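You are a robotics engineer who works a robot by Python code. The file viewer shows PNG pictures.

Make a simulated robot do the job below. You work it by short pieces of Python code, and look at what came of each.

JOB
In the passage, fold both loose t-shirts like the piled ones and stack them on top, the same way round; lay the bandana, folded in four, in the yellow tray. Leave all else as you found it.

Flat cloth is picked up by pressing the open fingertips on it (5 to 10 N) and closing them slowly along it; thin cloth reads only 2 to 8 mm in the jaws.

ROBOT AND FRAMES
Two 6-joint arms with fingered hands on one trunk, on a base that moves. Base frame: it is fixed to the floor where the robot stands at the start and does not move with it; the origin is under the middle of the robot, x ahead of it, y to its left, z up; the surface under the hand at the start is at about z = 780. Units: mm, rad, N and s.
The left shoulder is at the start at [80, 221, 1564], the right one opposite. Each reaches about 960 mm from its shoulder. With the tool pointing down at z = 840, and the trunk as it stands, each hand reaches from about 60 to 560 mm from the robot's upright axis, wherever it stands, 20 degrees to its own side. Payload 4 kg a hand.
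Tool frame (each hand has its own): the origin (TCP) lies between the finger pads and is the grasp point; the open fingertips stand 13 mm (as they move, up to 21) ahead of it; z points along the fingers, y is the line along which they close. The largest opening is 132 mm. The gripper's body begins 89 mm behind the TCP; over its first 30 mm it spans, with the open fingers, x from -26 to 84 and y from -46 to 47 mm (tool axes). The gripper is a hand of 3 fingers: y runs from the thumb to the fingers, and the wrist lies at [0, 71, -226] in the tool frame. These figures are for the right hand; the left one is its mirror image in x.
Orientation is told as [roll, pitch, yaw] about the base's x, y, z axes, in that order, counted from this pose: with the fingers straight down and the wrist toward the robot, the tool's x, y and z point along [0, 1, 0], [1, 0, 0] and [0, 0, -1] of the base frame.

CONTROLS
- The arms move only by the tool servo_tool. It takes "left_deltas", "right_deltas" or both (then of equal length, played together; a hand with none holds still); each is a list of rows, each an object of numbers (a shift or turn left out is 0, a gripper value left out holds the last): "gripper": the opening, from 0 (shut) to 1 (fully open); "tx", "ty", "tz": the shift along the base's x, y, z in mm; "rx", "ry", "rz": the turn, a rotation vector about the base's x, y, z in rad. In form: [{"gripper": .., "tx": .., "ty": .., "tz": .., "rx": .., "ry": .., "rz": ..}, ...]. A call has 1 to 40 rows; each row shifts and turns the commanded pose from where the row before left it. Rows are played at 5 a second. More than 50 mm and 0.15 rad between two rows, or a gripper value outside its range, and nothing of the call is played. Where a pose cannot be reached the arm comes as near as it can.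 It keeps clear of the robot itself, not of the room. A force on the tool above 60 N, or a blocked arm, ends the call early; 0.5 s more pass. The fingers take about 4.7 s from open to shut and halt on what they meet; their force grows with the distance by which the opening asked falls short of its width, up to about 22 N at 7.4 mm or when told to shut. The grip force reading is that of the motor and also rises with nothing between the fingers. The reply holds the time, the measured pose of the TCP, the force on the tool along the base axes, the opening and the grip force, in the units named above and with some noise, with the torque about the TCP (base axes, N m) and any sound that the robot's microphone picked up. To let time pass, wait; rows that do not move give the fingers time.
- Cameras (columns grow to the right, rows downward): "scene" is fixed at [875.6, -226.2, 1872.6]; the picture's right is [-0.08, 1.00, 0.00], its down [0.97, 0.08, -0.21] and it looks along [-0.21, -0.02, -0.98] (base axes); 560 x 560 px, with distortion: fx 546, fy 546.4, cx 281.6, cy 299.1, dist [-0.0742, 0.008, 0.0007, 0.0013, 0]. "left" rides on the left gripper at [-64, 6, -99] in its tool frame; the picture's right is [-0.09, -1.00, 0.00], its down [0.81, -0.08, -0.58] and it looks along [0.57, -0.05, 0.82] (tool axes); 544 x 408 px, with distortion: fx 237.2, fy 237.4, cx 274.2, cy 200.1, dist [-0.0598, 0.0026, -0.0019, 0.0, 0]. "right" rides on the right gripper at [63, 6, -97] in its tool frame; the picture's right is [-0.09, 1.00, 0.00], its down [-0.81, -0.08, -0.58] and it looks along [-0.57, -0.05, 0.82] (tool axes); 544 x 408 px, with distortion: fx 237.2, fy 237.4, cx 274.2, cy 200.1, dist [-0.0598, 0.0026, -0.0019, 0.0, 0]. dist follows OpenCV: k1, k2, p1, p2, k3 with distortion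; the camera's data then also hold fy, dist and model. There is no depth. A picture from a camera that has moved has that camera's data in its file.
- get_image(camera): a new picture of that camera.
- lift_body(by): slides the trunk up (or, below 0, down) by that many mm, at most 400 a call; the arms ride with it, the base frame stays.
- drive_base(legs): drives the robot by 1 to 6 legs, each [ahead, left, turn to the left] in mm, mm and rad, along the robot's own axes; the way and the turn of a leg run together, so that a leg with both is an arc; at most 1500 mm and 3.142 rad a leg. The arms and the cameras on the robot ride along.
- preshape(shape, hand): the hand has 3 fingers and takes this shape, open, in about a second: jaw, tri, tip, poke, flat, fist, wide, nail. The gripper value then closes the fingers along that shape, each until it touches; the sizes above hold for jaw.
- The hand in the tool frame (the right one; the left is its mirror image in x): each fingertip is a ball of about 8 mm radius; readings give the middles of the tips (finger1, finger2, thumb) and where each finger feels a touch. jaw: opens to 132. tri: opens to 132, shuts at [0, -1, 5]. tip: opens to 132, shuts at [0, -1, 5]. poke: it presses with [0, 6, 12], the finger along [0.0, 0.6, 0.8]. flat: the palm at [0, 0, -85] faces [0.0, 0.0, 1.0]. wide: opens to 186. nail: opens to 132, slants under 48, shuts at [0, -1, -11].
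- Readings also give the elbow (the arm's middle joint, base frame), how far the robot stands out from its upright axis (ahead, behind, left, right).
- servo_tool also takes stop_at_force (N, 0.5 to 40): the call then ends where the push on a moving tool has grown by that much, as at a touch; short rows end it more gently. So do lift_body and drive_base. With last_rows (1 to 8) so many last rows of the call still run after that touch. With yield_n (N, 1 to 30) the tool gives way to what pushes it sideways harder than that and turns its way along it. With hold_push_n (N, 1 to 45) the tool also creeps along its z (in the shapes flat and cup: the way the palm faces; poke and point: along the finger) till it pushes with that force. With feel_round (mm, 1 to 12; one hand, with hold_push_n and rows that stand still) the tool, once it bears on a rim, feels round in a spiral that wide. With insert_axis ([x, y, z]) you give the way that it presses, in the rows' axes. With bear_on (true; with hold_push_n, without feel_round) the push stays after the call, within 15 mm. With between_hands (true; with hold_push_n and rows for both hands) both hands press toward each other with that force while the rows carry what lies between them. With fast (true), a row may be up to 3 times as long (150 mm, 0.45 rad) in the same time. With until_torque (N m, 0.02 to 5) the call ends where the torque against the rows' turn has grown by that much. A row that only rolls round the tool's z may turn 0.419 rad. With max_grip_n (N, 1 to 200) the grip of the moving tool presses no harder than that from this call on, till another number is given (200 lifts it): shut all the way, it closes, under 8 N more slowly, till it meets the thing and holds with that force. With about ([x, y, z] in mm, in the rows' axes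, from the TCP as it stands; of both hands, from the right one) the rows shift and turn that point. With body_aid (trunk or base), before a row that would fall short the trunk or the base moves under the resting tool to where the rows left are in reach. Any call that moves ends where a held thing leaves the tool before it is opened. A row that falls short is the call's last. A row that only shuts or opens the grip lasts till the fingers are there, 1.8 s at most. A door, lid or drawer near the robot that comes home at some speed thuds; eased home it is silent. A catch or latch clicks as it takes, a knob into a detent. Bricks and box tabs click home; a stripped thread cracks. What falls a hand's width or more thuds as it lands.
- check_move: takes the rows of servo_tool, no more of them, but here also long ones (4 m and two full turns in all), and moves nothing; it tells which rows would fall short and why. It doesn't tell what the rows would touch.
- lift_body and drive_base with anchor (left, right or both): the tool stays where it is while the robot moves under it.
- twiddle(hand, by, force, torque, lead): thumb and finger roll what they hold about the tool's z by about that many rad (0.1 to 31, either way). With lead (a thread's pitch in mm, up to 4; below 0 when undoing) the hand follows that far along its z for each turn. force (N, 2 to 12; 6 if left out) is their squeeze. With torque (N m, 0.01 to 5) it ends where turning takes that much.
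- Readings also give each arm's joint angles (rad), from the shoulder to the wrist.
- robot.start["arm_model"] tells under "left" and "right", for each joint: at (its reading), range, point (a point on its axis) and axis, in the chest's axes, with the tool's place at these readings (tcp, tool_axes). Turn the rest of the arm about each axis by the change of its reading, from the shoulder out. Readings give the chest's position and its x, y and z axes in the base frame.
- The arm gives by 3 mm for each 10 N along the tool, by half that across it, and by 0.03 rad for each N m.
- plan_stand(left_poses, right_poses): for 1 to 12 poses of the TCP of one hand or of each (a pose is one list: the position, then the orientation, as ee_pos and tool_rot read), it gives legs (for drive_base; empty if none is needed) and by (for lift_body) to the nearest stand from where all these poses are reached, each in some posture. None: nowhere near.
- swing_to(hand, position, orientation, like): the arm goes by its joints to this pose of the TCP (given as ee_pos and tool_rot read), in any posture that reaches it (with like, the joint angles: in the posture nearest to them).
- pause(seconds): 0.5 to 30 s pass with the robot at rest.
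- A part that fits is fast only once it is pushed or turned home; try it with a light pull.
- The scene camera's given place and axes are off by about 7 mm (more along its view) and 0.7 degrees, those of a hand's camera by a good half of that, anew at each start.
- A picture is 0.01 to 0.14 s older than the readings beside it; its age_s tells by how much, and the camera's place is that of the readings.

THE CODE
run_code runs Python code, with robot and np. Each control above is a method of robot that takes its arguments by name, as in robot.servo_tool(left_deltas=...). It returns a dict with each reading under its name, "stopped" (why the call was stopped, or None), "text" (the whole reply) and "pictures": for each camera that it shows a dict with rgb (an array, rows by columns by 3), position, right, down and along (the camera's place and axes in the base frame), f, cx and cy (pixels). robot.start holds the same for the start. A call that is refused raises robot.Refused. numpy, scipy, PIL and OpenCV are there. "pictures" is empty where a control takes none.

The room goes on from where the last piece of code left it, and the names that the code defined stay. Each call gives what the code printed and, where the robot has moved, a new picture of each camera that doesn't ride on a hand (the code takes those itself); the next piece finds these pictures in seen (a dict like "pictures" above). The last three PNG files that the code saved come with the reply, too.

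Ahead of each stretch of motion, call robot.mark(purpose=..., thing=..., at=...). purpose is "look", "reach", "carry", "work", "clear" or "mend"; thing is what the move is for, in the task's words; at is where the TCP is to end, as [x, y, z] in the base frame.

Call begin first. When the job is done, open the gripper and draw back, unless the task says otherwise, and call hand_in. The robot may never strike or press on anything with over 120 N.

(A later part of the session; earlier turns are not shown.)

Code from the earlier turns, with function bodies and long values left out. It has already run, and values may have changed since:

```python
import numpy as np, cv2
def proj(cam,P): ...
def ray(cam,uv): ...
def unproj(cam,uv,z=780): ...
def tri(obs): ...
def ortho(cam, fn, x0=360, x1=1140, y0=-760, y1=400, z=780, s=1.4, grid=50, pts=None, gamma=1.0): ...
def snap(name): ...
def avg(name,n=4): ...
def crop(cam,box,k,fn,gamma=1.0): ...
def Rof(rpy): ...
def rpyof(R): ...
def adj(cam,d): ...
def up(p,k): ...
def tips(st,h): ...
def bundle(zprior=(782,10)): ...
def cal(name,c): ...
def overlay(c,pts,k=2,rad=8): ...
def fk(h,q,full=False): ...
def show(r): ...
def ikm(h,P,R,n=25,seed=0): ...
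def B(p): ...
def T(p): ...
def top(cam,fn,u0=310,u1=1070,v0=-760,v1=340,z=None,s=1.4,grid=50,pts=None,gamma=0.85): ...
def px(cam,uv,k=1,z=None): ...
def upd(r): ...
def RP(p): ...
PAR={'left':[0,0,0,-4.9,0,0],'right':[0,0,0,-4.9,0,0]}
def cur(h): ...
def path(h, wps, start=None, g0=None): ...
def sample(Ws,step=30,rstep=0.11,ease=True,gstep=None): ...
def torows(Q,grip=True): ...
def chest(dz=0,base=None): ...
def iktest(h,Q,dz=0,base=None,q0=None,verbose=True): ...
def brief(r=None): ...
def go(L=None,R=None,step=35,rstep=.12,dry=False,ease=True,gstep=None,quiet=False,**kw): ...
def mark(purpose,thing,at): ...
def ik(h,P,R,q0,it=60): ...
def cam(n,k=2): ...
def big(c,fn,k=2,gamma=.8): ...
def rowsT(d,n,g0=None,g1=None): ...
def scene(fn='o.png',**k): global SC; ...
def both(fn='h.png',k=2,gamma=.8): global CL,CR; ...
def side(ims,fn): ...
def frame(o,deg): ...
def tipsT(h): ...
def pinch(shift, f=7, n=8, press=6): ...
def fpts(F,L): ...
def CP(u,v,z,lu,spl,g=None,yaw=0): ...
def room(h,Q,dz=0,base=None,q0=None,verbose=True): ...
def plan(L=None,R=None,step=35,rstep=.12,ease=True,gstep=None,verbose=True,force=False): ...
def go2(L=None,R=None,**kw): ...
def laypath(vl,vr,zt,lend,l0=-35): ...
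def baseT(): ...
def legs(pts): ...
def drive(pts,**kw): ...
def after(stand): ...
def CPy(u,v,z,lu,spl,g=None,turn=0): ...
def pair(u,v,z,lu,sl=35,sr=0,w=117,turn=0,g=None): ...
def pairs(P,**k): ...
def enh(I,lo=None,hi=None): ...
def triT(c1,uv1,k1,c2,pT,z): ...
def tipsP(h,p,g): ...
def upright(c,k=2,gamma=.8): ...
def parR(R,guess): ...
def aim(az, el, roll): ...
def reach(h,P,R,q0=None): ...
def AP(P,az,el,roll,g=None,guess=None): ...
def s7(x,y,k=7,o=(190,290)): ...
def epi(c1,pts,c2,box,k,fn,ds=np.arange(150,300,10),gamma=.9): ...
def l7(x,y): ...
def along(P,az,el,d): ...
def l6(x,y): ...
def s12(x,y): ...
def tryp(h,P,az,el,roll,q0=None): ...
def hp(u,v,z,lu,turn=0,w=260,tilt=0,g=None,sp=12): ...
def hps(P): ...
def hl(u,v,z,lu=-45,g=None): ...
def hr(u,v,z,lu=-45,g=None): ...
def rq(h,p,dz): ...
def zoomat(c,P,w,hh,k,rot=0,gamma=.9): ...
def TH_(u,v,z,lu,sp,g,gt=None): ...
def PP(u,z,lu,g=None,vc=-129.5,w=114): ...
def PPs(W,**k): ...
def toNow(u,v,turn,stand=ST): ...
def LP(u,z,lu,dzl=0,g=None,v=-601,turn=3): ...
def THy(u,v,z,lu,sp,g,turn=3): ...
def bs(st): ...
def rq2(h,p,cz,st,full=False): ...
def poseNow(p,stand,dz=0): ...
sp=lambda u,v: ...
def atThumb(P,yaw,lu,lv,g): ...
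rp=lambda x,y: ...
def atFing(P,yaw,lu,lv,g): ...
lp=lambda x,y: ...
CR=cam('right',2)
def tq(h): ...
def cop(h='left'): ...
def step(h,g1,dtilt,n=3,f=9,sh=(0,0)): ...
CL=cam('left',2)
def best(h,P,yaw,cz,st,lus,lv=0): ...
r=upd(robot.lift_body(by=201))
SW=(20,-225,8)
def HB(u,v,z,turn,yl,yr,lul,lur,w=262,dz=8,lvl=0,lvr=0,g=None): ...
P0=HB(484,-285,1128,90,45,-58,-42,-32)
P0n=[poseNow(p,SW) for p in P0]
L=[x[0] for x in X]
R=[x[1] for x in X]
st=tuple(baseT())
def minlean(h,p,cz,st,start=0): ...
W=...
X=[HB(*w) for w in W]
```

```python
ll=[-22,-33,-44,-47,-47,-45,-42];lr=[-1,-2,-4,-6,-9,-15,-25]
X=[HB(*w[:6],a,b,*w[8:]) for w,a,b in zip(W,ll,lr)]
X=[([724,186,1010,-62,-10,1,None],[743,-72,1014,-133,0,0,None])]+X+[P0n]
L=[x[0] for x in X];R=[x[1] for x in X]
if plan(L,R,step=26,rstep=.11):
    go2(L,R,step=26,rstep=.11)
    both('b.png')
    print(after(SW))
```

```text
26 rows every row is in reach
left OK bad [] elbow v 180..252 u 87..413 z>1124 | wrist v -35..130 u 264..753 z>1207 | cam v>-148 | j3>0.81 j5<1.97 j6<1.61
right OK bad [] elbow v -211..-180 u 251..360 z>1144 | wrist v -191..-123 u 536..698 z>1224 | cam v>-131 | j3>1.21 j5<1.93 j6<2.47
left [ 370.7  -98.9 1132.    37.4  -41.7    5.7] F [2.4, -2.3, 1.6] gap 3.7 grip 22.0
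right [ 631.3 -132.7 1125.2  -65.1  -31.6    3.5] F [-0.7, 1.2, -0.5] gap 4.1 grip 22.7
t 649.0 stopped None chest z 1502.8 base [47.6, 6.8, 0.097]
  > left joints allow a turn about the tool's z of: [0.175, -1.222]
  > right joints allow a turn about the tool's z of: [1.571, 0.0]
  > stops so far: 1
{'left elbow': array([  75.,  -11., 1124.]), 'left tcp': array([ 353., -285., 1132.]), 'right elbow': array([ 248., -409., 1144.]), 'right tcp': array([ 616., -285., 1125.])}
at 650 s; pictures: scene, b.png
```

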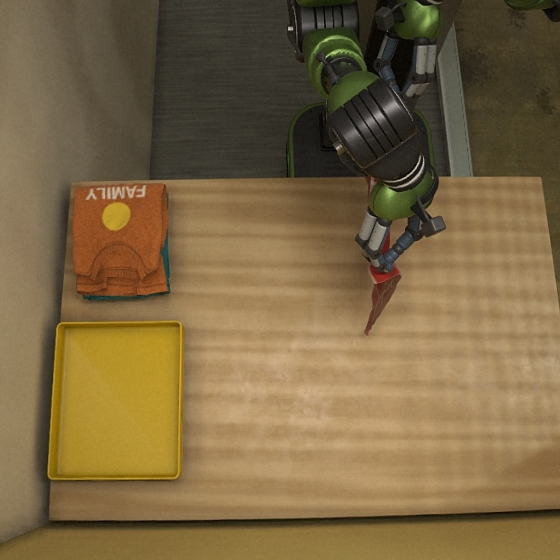

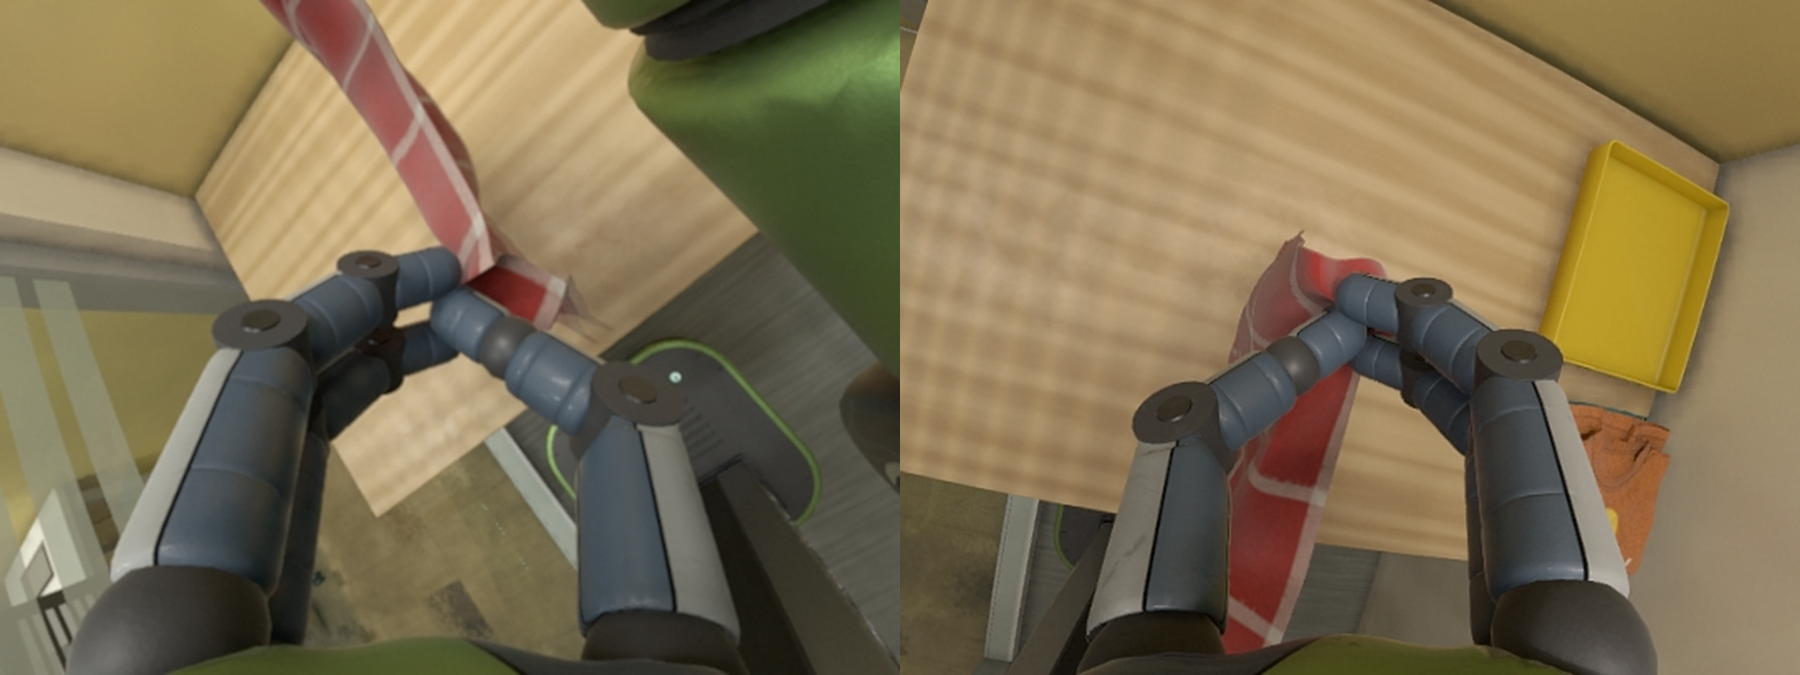

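```python
upd(robot.servo_tool(left_deltas=rowsT([3,0,0],1),right_deltas=rowsT([-3,0,0],1)))
mark('carry','bandana to the free part of the table',[612,-285,1124])
drive([SW])
both('b.png')
SC=cam('scene',3);top(SC,'s.png',u0=250,u1=750,v0=-450,v1=-50,z=790,s=2.2,grid=25,gamma=.8)
```

```text
left [ 357.4 -283.6 1132.2   44.8  -42.1    0.3] F [2.1, -2.5, 1.3] gap 3.7 grip 22.6
right [ 613.6 -284.  1125.5  -57.7  -31.7   -0.6] F [-1.0, 1.3, -0.1] gap 4.1 grip 21.9
t 653.1 stopped None chest z 1502.8 base [40.1, -223.2, 0.229]
  > stops so far: 1
base (table frame) [  20.9 -225.8    8.2]
at 655 s; pictures: scene, b.png, s.png
```

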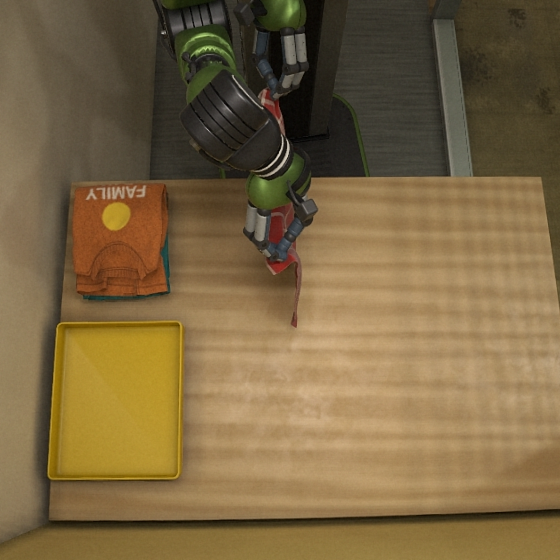

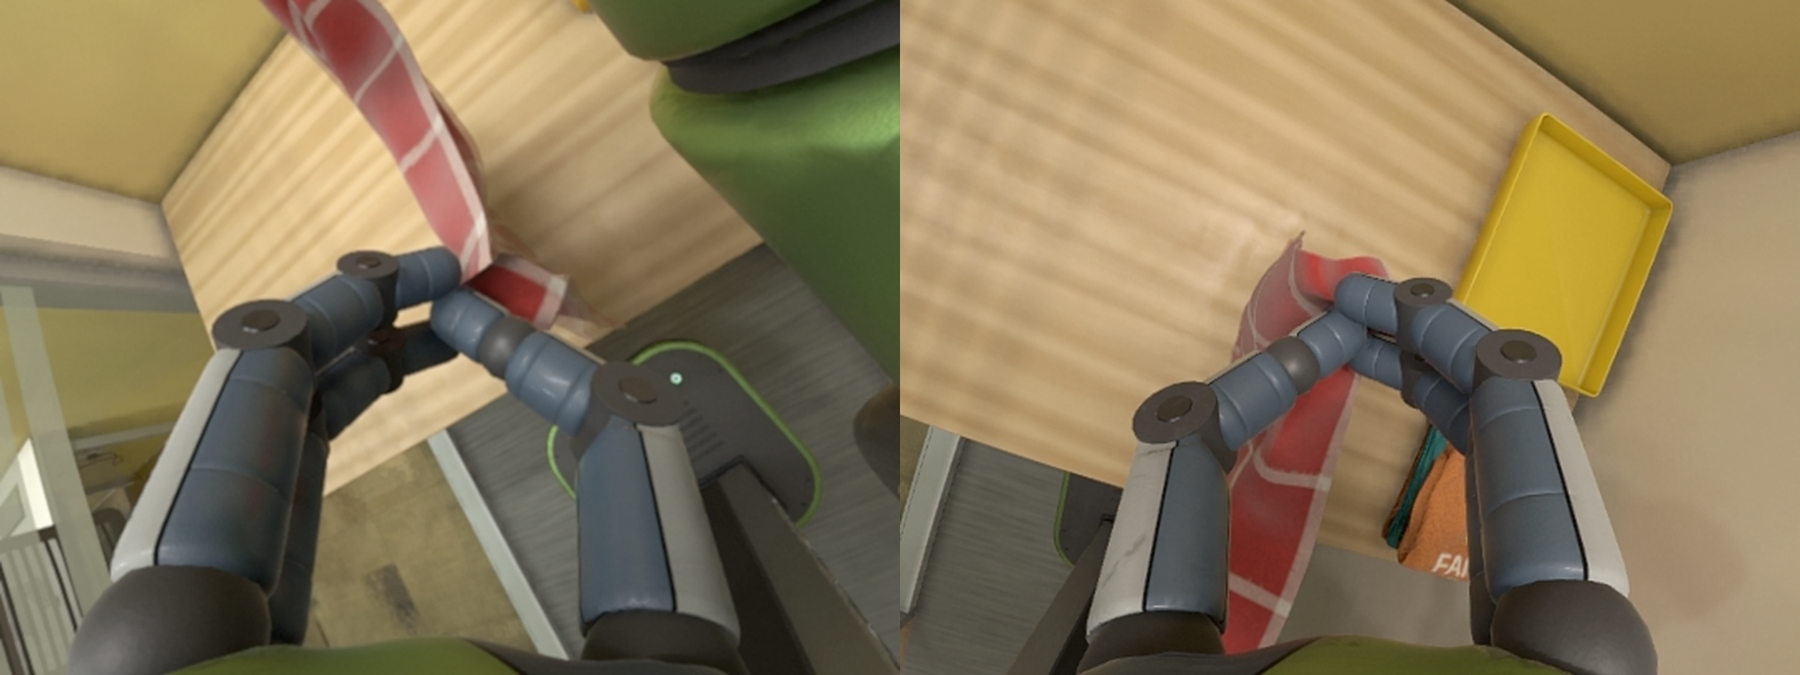

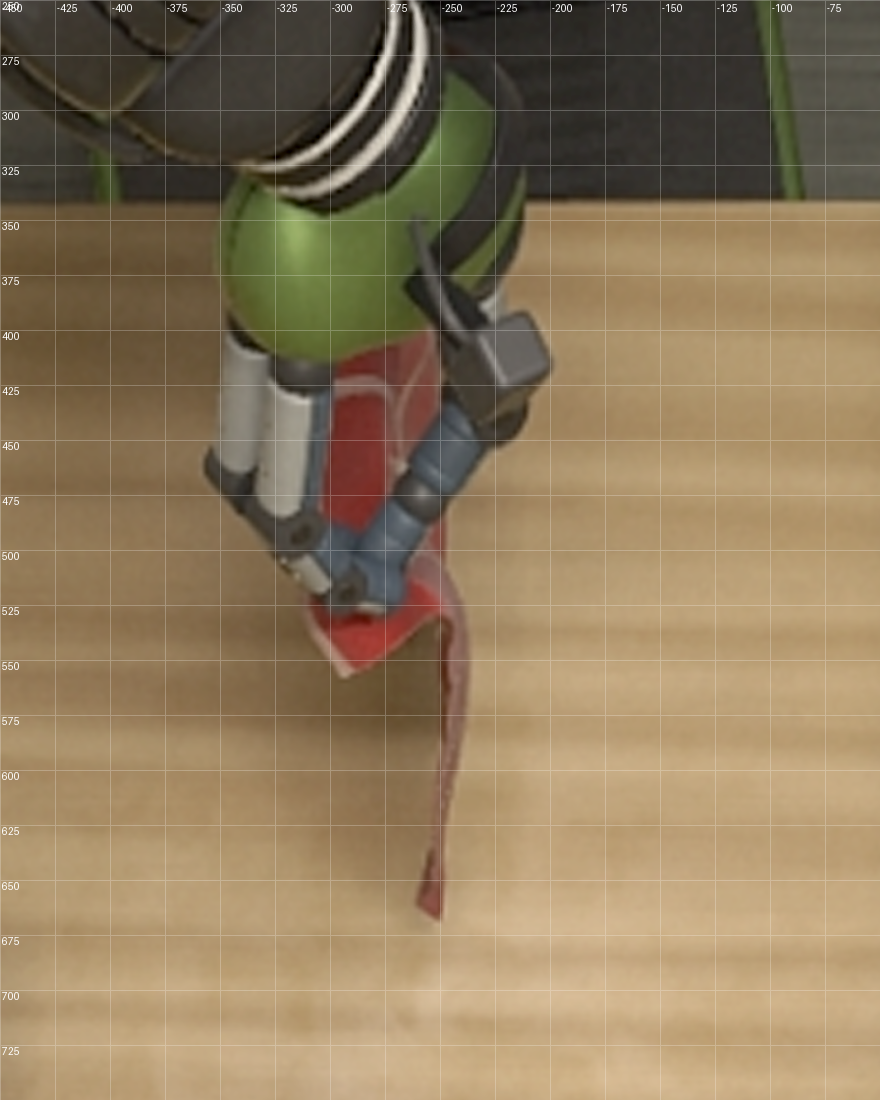

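```python
k=900/544
P,e=tri([(SC,proj(SC,B([668,-251,790]))),(CR,up((405,232),k))]);print('far bottom',T(P).round(),e)
for z in(790,800,810,820): print(z,'near bottom',px(CL,(627,326),k,z).round(),'far',px(CR,(405,232),k,z).round())
side([crop(CL,(280,120,400,230),7,None,.7),crop(CR,(200,120,310,230),7,None,.7)],'z.png')
```

```text
far bottom [ 682. -261.  879.] [np.float64(6.816525374665928), np.float64(6.816525374665838)]
790 near bottom [ 335. -318.  790.] far [ 696. -271.  790.]
800 near bottom [ 335. -318.  800.] far [ 694. -271.  800.]
810 near bottom [ 335. -319.  810.] far [ 692. -271.  810.]
820 near bottom [ 334. -319.  820.] far [ 691. -270.  820.]
at 655 s; pictures: z.png
```

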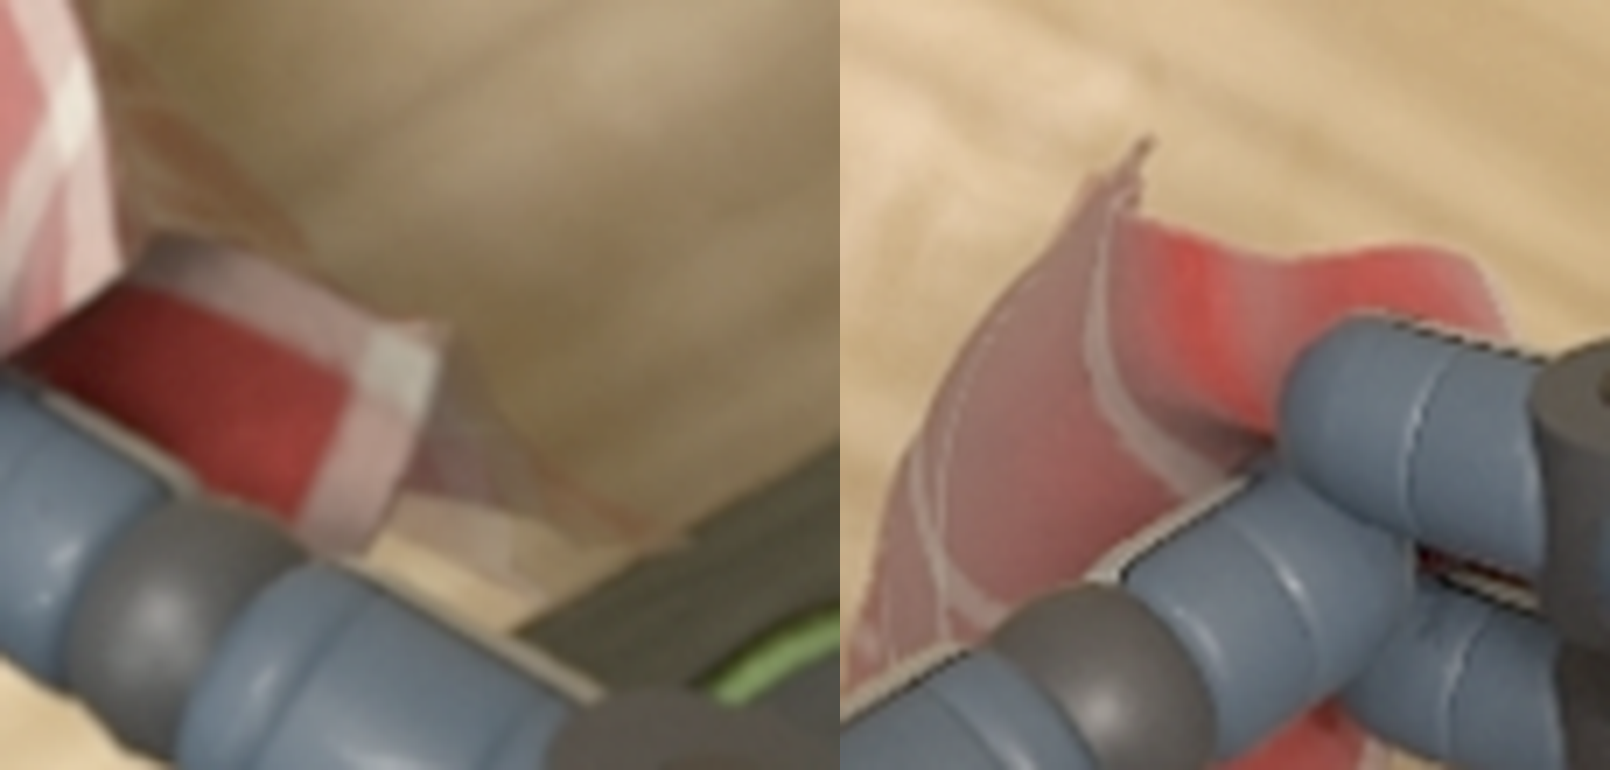

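```python
r=upd(robot.pause(seconds=2));brief(r)
CL=cam('left',1);CR=cam('right',1);SC=cam('scene',1)
side([crop(CL,(250,90,400,230),6,None,.7),crop(CR,(180,110,310,250),6,None,.7)],'z.png')
top(SC,'s.png',u0=250,u1=750,v0=-400,v1=-150,z=790,s=2.2,grid=25,gamma=.8)
```

```text
left [ 357.4 -284.1 1132.2   44.8  -42.1    0.3] F [2.2, -2.1, 1.6] gap 3.7 grip 22.1
right [ 613.5 -284.4 1125.4  -57.7  -31.7   -0.6] F [-0.9, 1.3, -0.3] gap 4.1 grip 21.7
t 657.1 stopped None chest z 1502.8 base [40.1, -223.2, 0.229]
  > left_mean force: [2.26, -2.14, 1.55]
  > right_mean force: [-0.92, 1.4, -0.18]
  > stops so far: 1
at 657 s; pictures: scene, z.png, s.png
```

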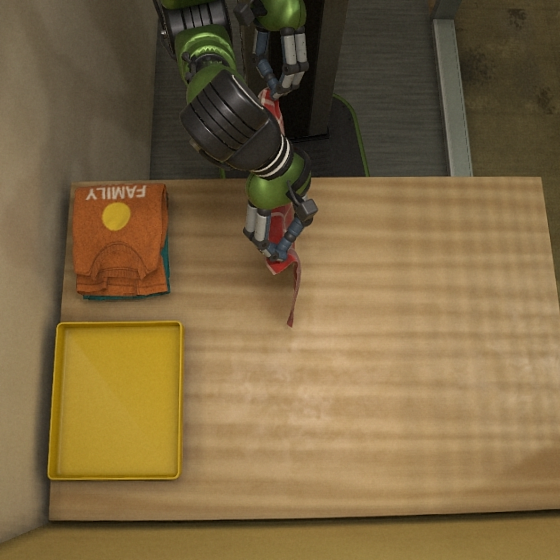

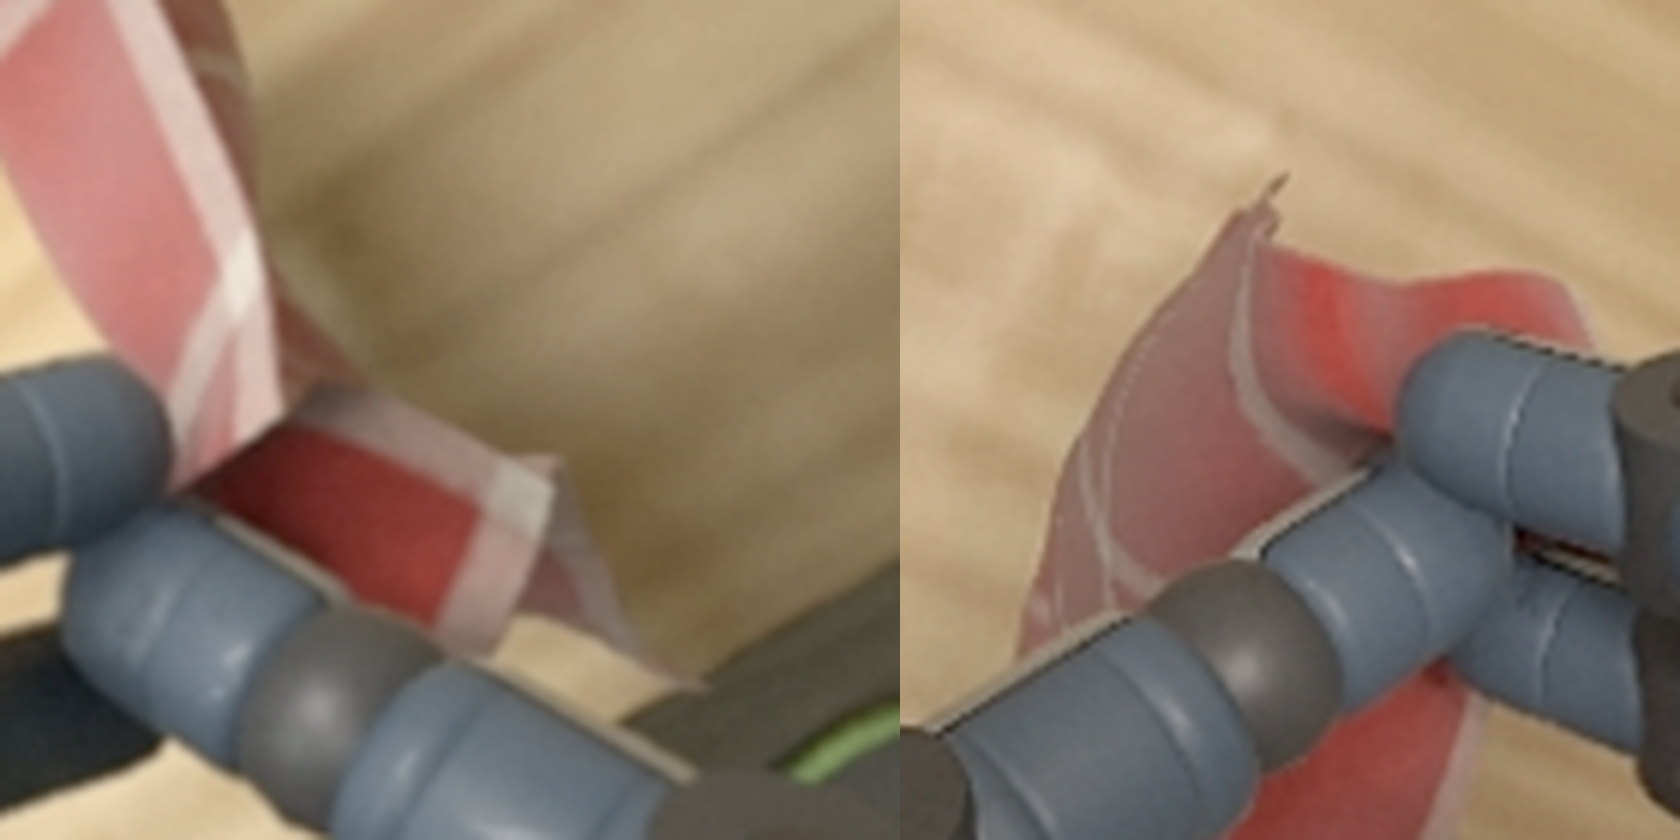

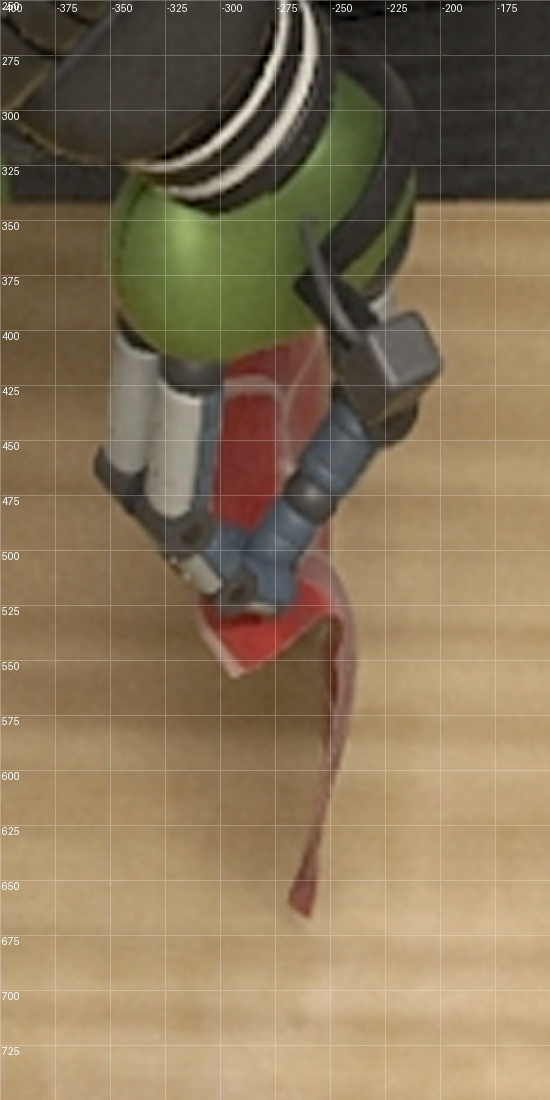

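```python
W=[(-282,1110,86,-41,-30),(-258,1088,86,-38,-24),(-215,1055,87,-33,-15),(-165,1015,88,-28,-7),(-112,980,89,-23,-3),(-62,958,90,-21,-2)]
X=[HB(475,v,z,t,45,-58,a,b,257,7) for v,z,t,a,b in W]
L=[x[0] for x in X];R=[x[1] for x in X]
if plan(L,R,step=20):
    mark('work','bandana, lay its lower half flat',R[-1])
    go2(L,R,step=18)
    both('b.png')
    SC=cam('scene',2);top(SC,'s.png',u0=250,u1=750,v0=-400,v1=50,z=784,s=2.2,grid=25,gamma=.8)
```

```text
18 rows every row is in reach
left OK bad [] elbow v -15..40 u -27..78 z>1124 | wrist v -233..-12 u 236..312 z>1190 | cam v>-336 | j3>2.19 j5<1.93 j6<1.60
right OK bad [] elbow v -412..-302 u 237..343 z>1140 | wrist v -351..-122 u 522..633 z>1181 | cam v>-254 | j3>0.94 j5<1.94 j6<1.57
left [346.  -61.5 961.1  44.8 -21.1   0.1] F [0.8, -1.8, 1.5] gap 3.7 grip 21.6
right [603.1 -61.2 954.  -58.1  -1.9  -0. ] F [0.4, 0.3, -0.9] gap 2.0 grip 22.1
t 661.3 stopped None chest z 1502.8 base [40.1, -223.2, 0.229]
  > left joints allow a turn about the tool's z of: [0.175, -1.745]
  > right joints allow a turn about the tool's z of: [1.222, -0.873]
  > stops so far: 1
at 662 s; pictures: scene, b.png, s.png
```

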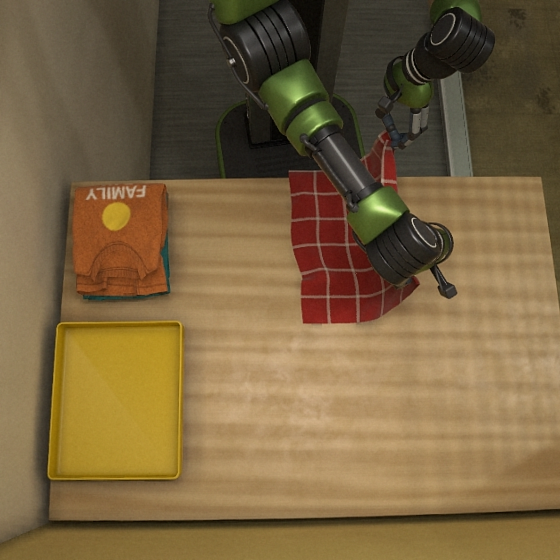

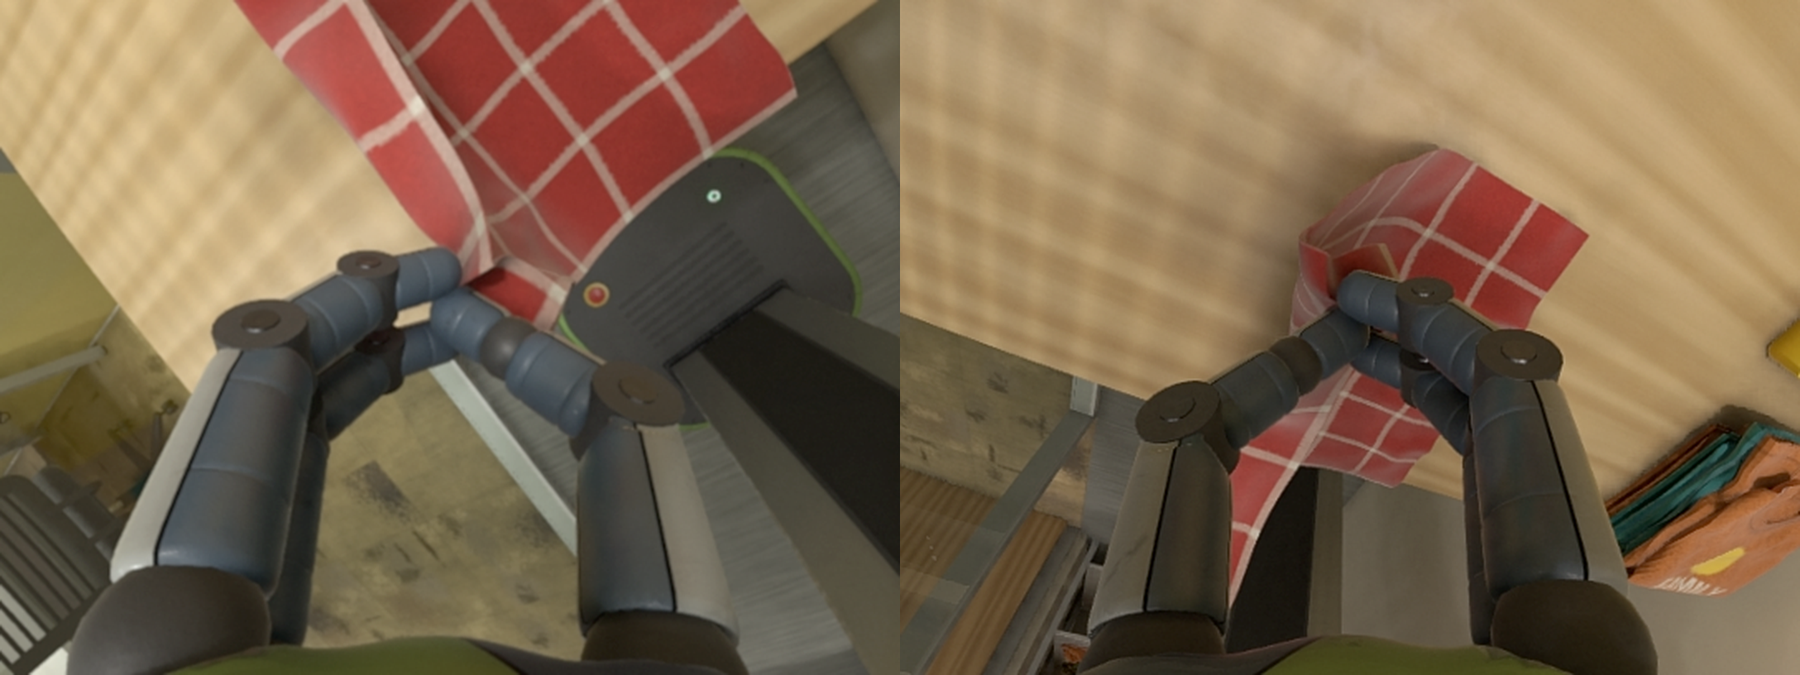

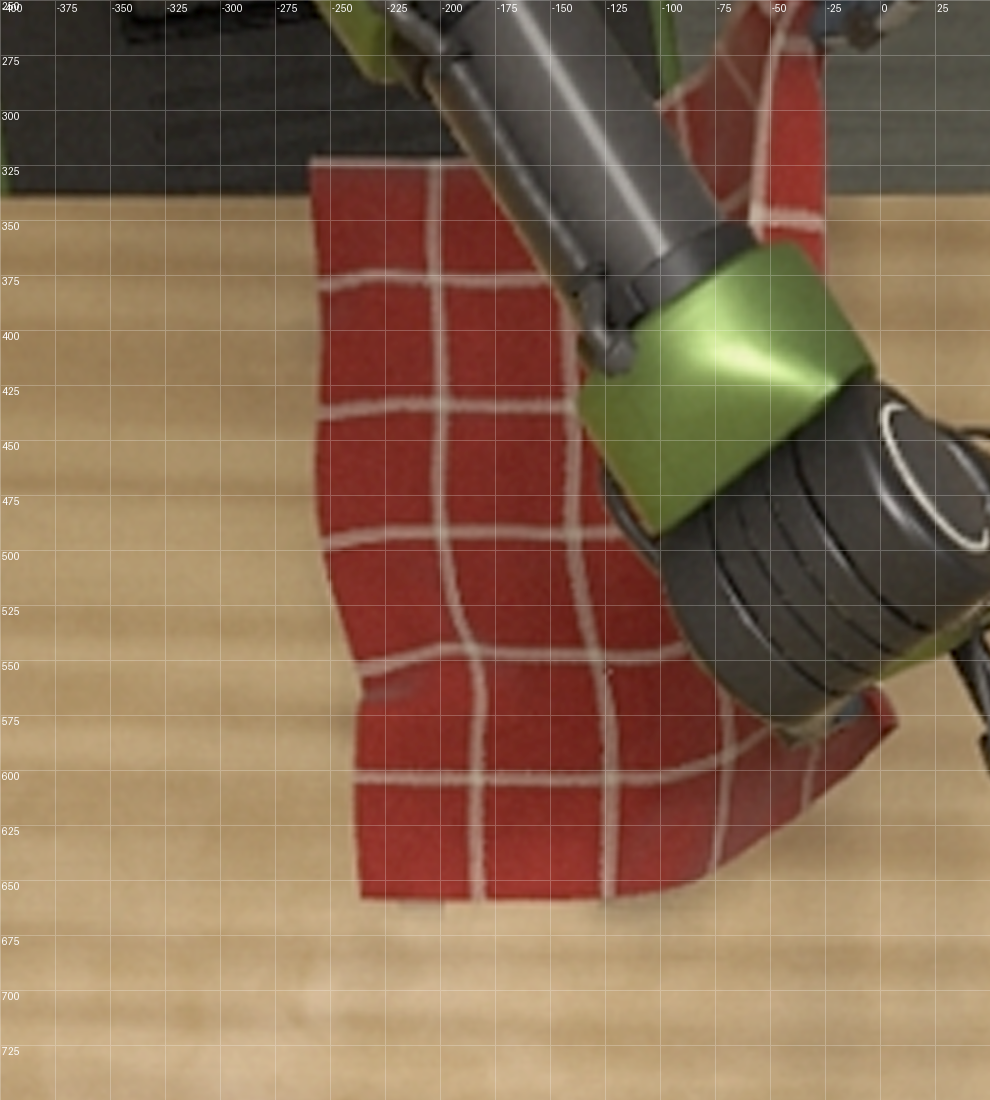

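```python
def H2(vl,vr,z,lul,lur,ul=352,ur=607,dz=7,g=None,yl=45,yr=-58,lv=0):
    return [ul,vl,z+dz/2,yl,lul,lv,g],[ur,vr,z-dz/2,yr,lur,lv,g]
X=[H2(-52,-61,956,-21,-2,347,603),H2(-41,-60,954,-21,-2,348,603)]
go2([x[0] for x in X],[x[1] for x in X],step=8,quiet=True)
SC=cam('scene',2);top(SC,'s0.png',u0=250,u1=750,v0=-400,v1=50,z=784,s=2.0,grid=25,gamma=.8)
X=[H2(-55,-64,944,-20,-2,350,605),H2(-78,-80,930,-19,-2,353,608),H2(-112,-110,905,-16,-1,356,611),H2(-146,-142,874,-13,0,358,613),H2(-178,-172,843,-10,0,359,614,5)]
L=[x[0] for x in X];R=[x[1] for x in X]
if plan(L,R,step=16):
    mark('work','bandana, fold in half',[614,-205,805])
    go2(L,R,step=15)
    both('b.png')
    SC=cam('scene',2);top(SC,'s.png',u0=250,u1=750,v0=-400,v1=50,z=784,s=2.0,grid=25,gamma=.8)
```

```text
14 rows every row is in reach
left OK bad [] elbow v 0..16 u -24..56 z>1124 | wrist v -128..8 u 316..369 z>1076 | cam v>-230 | j3>1.67 j5<1.97 j6<1.16
right OK bad [] elbow v -343..-301 u 343..365 z>1216 | wrist v -232..-120 u 632..651 z>1066 | cam v>-135 | j3>0.57 j5<1.54 j6<1.54
left [ 358.  -179.1  845.5   45.1  -10.     0.2] F [0.2, -1.1, 1.7] gap 3.7 grip 22.1
right [ 613.9 -172.1  840.5  -57.7   -0.2   -0.1] F [0.6, 0.6, -0.6] gap 2.0 grip 22.2
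t 666.6 stopped None chest z 1502.8 base [40.1, -223.2, 0.229]
  > left joints allow a turn about the tool's z of: [0.698, -1.571]
  > right joints allow a turn about the tool's z of: [1.571, -0.175]
  > stops so far: 1
at 667 s; pictures: scene, s0.png, b.png, s.png
```

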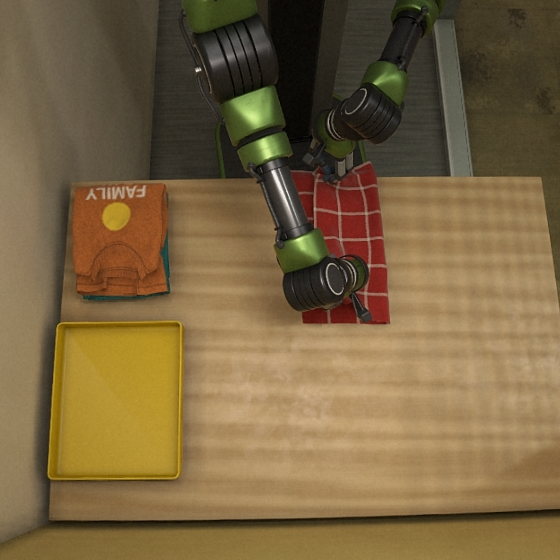

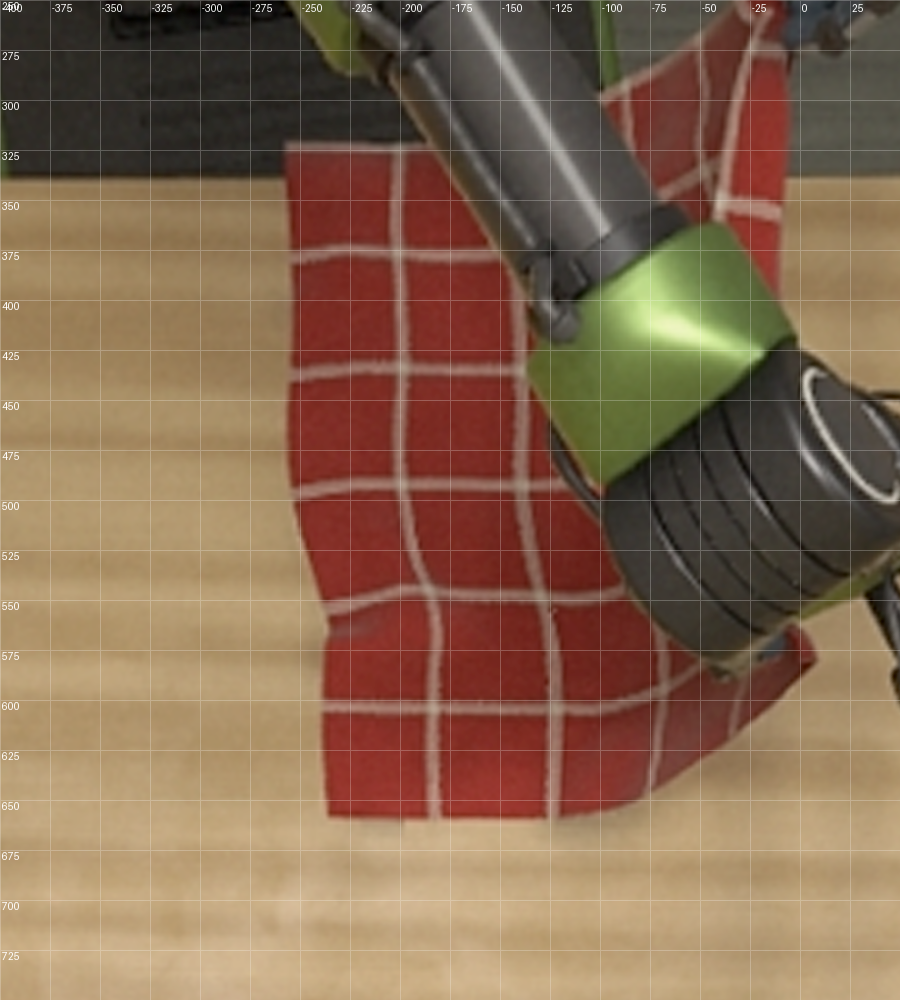

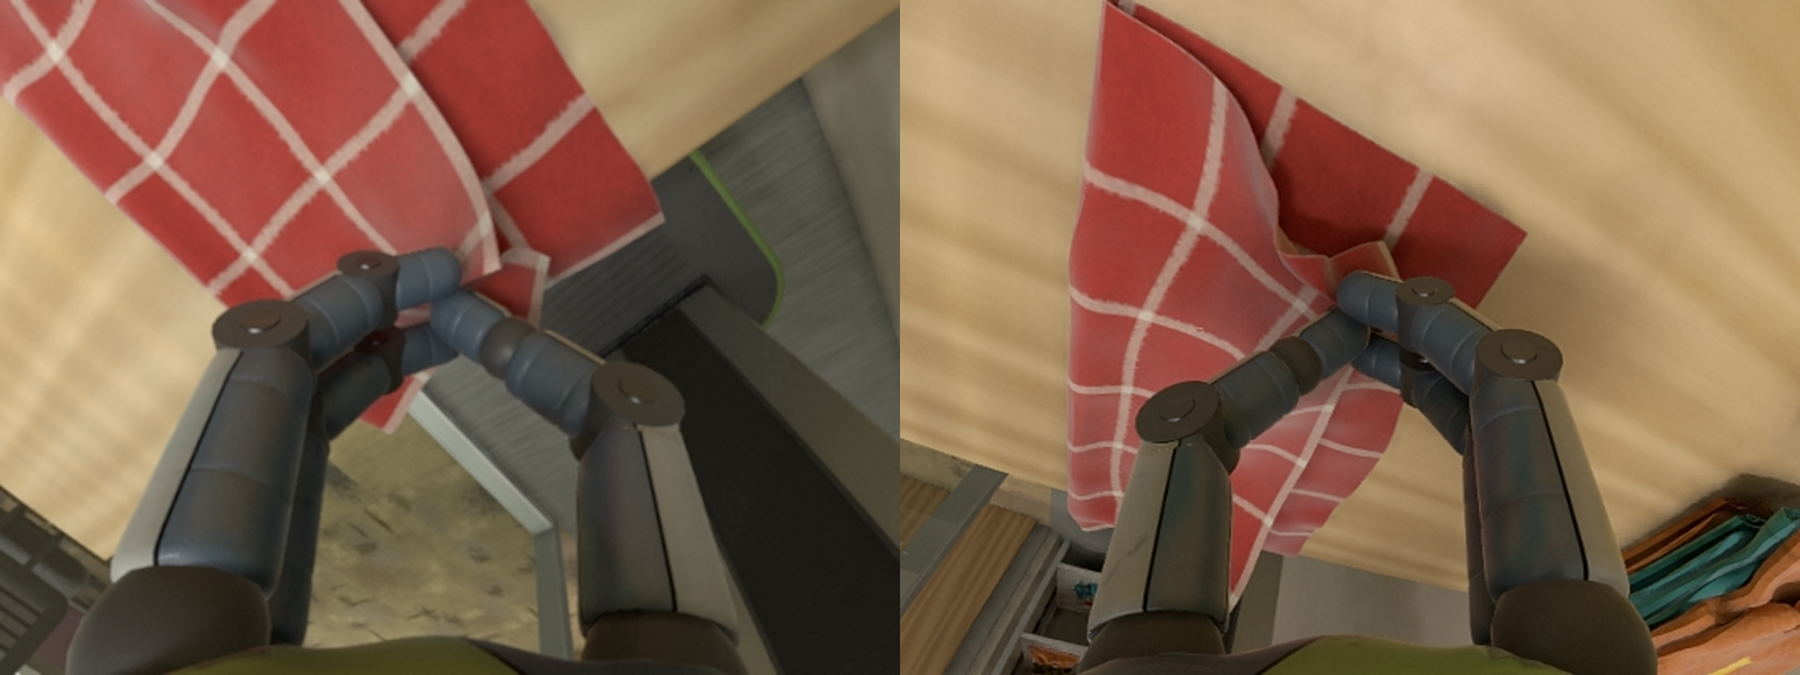

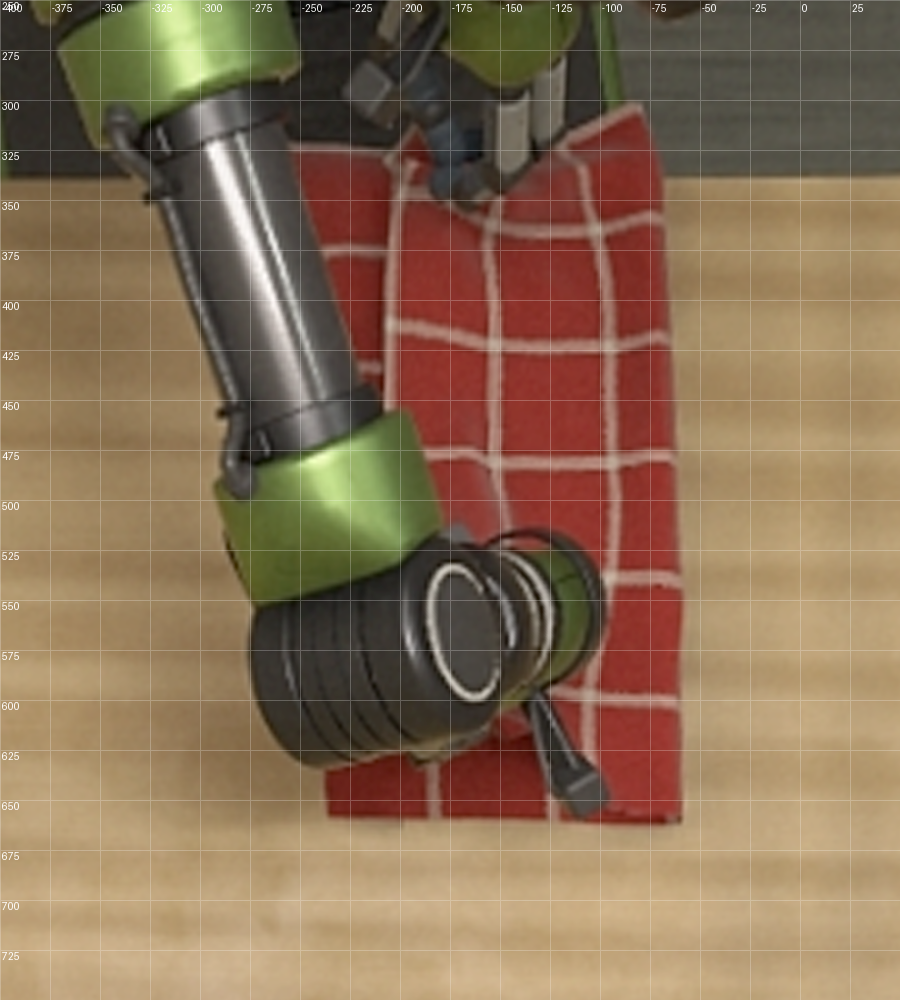

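```python
L=[[359.5,-204,828,42,-9,0],[361,-226,812,38,-8,0]]
R=[[614,-188,824,-56,-1,0],[614.5,-201,810,-54,-2,0]]
if plan(L,R,step=12):
    go2(L,R,step=11)
    both('b.png')
    SC=cam('scene',3);top(SC,'s.png',u0=250,u1=750,v0=-400,v1=50,z=786,s=2.0,grid=25,gamma=.8)
```

```text
7 rows every row is in reach
left OK bad [] elbow v -15..7 u 55..96 z>1124 | wrist v -183..-128 u 368..385 z>1043 | cam v>-285 | j3>1.45 j5<1.65 j6<1.17
right OK bad [] elbow v -349..-344 u 364..381 z>1221 | wrist v -258..-232 u 648..651 z>1037 | cam v>-159 | j3>0.39 j5<1.42 j6<1.19
left [ 361.6 -226.2  812.    37.8   -8.3    0. ] F [-0.3, -0.7, 1.5] gap 3.7 grip 22.4
right [ 614.7 -201.9  810.6  -54.2   -1.8    0.2] F [0.5, 1.0, -0.3] gap 2.0 grip 21.6
t 668.7 stopped None chest z 1502.8 base [40.1, -223.2, 0.229]
  > left joints allow a turn about the tool's z of: [4.363, -1.571]
  > right joints allow a turn about the tool's z of: [1.571, 0.0]
  > stops so far: 1
at 669 s; pictures: scene, b.png, s.png
```

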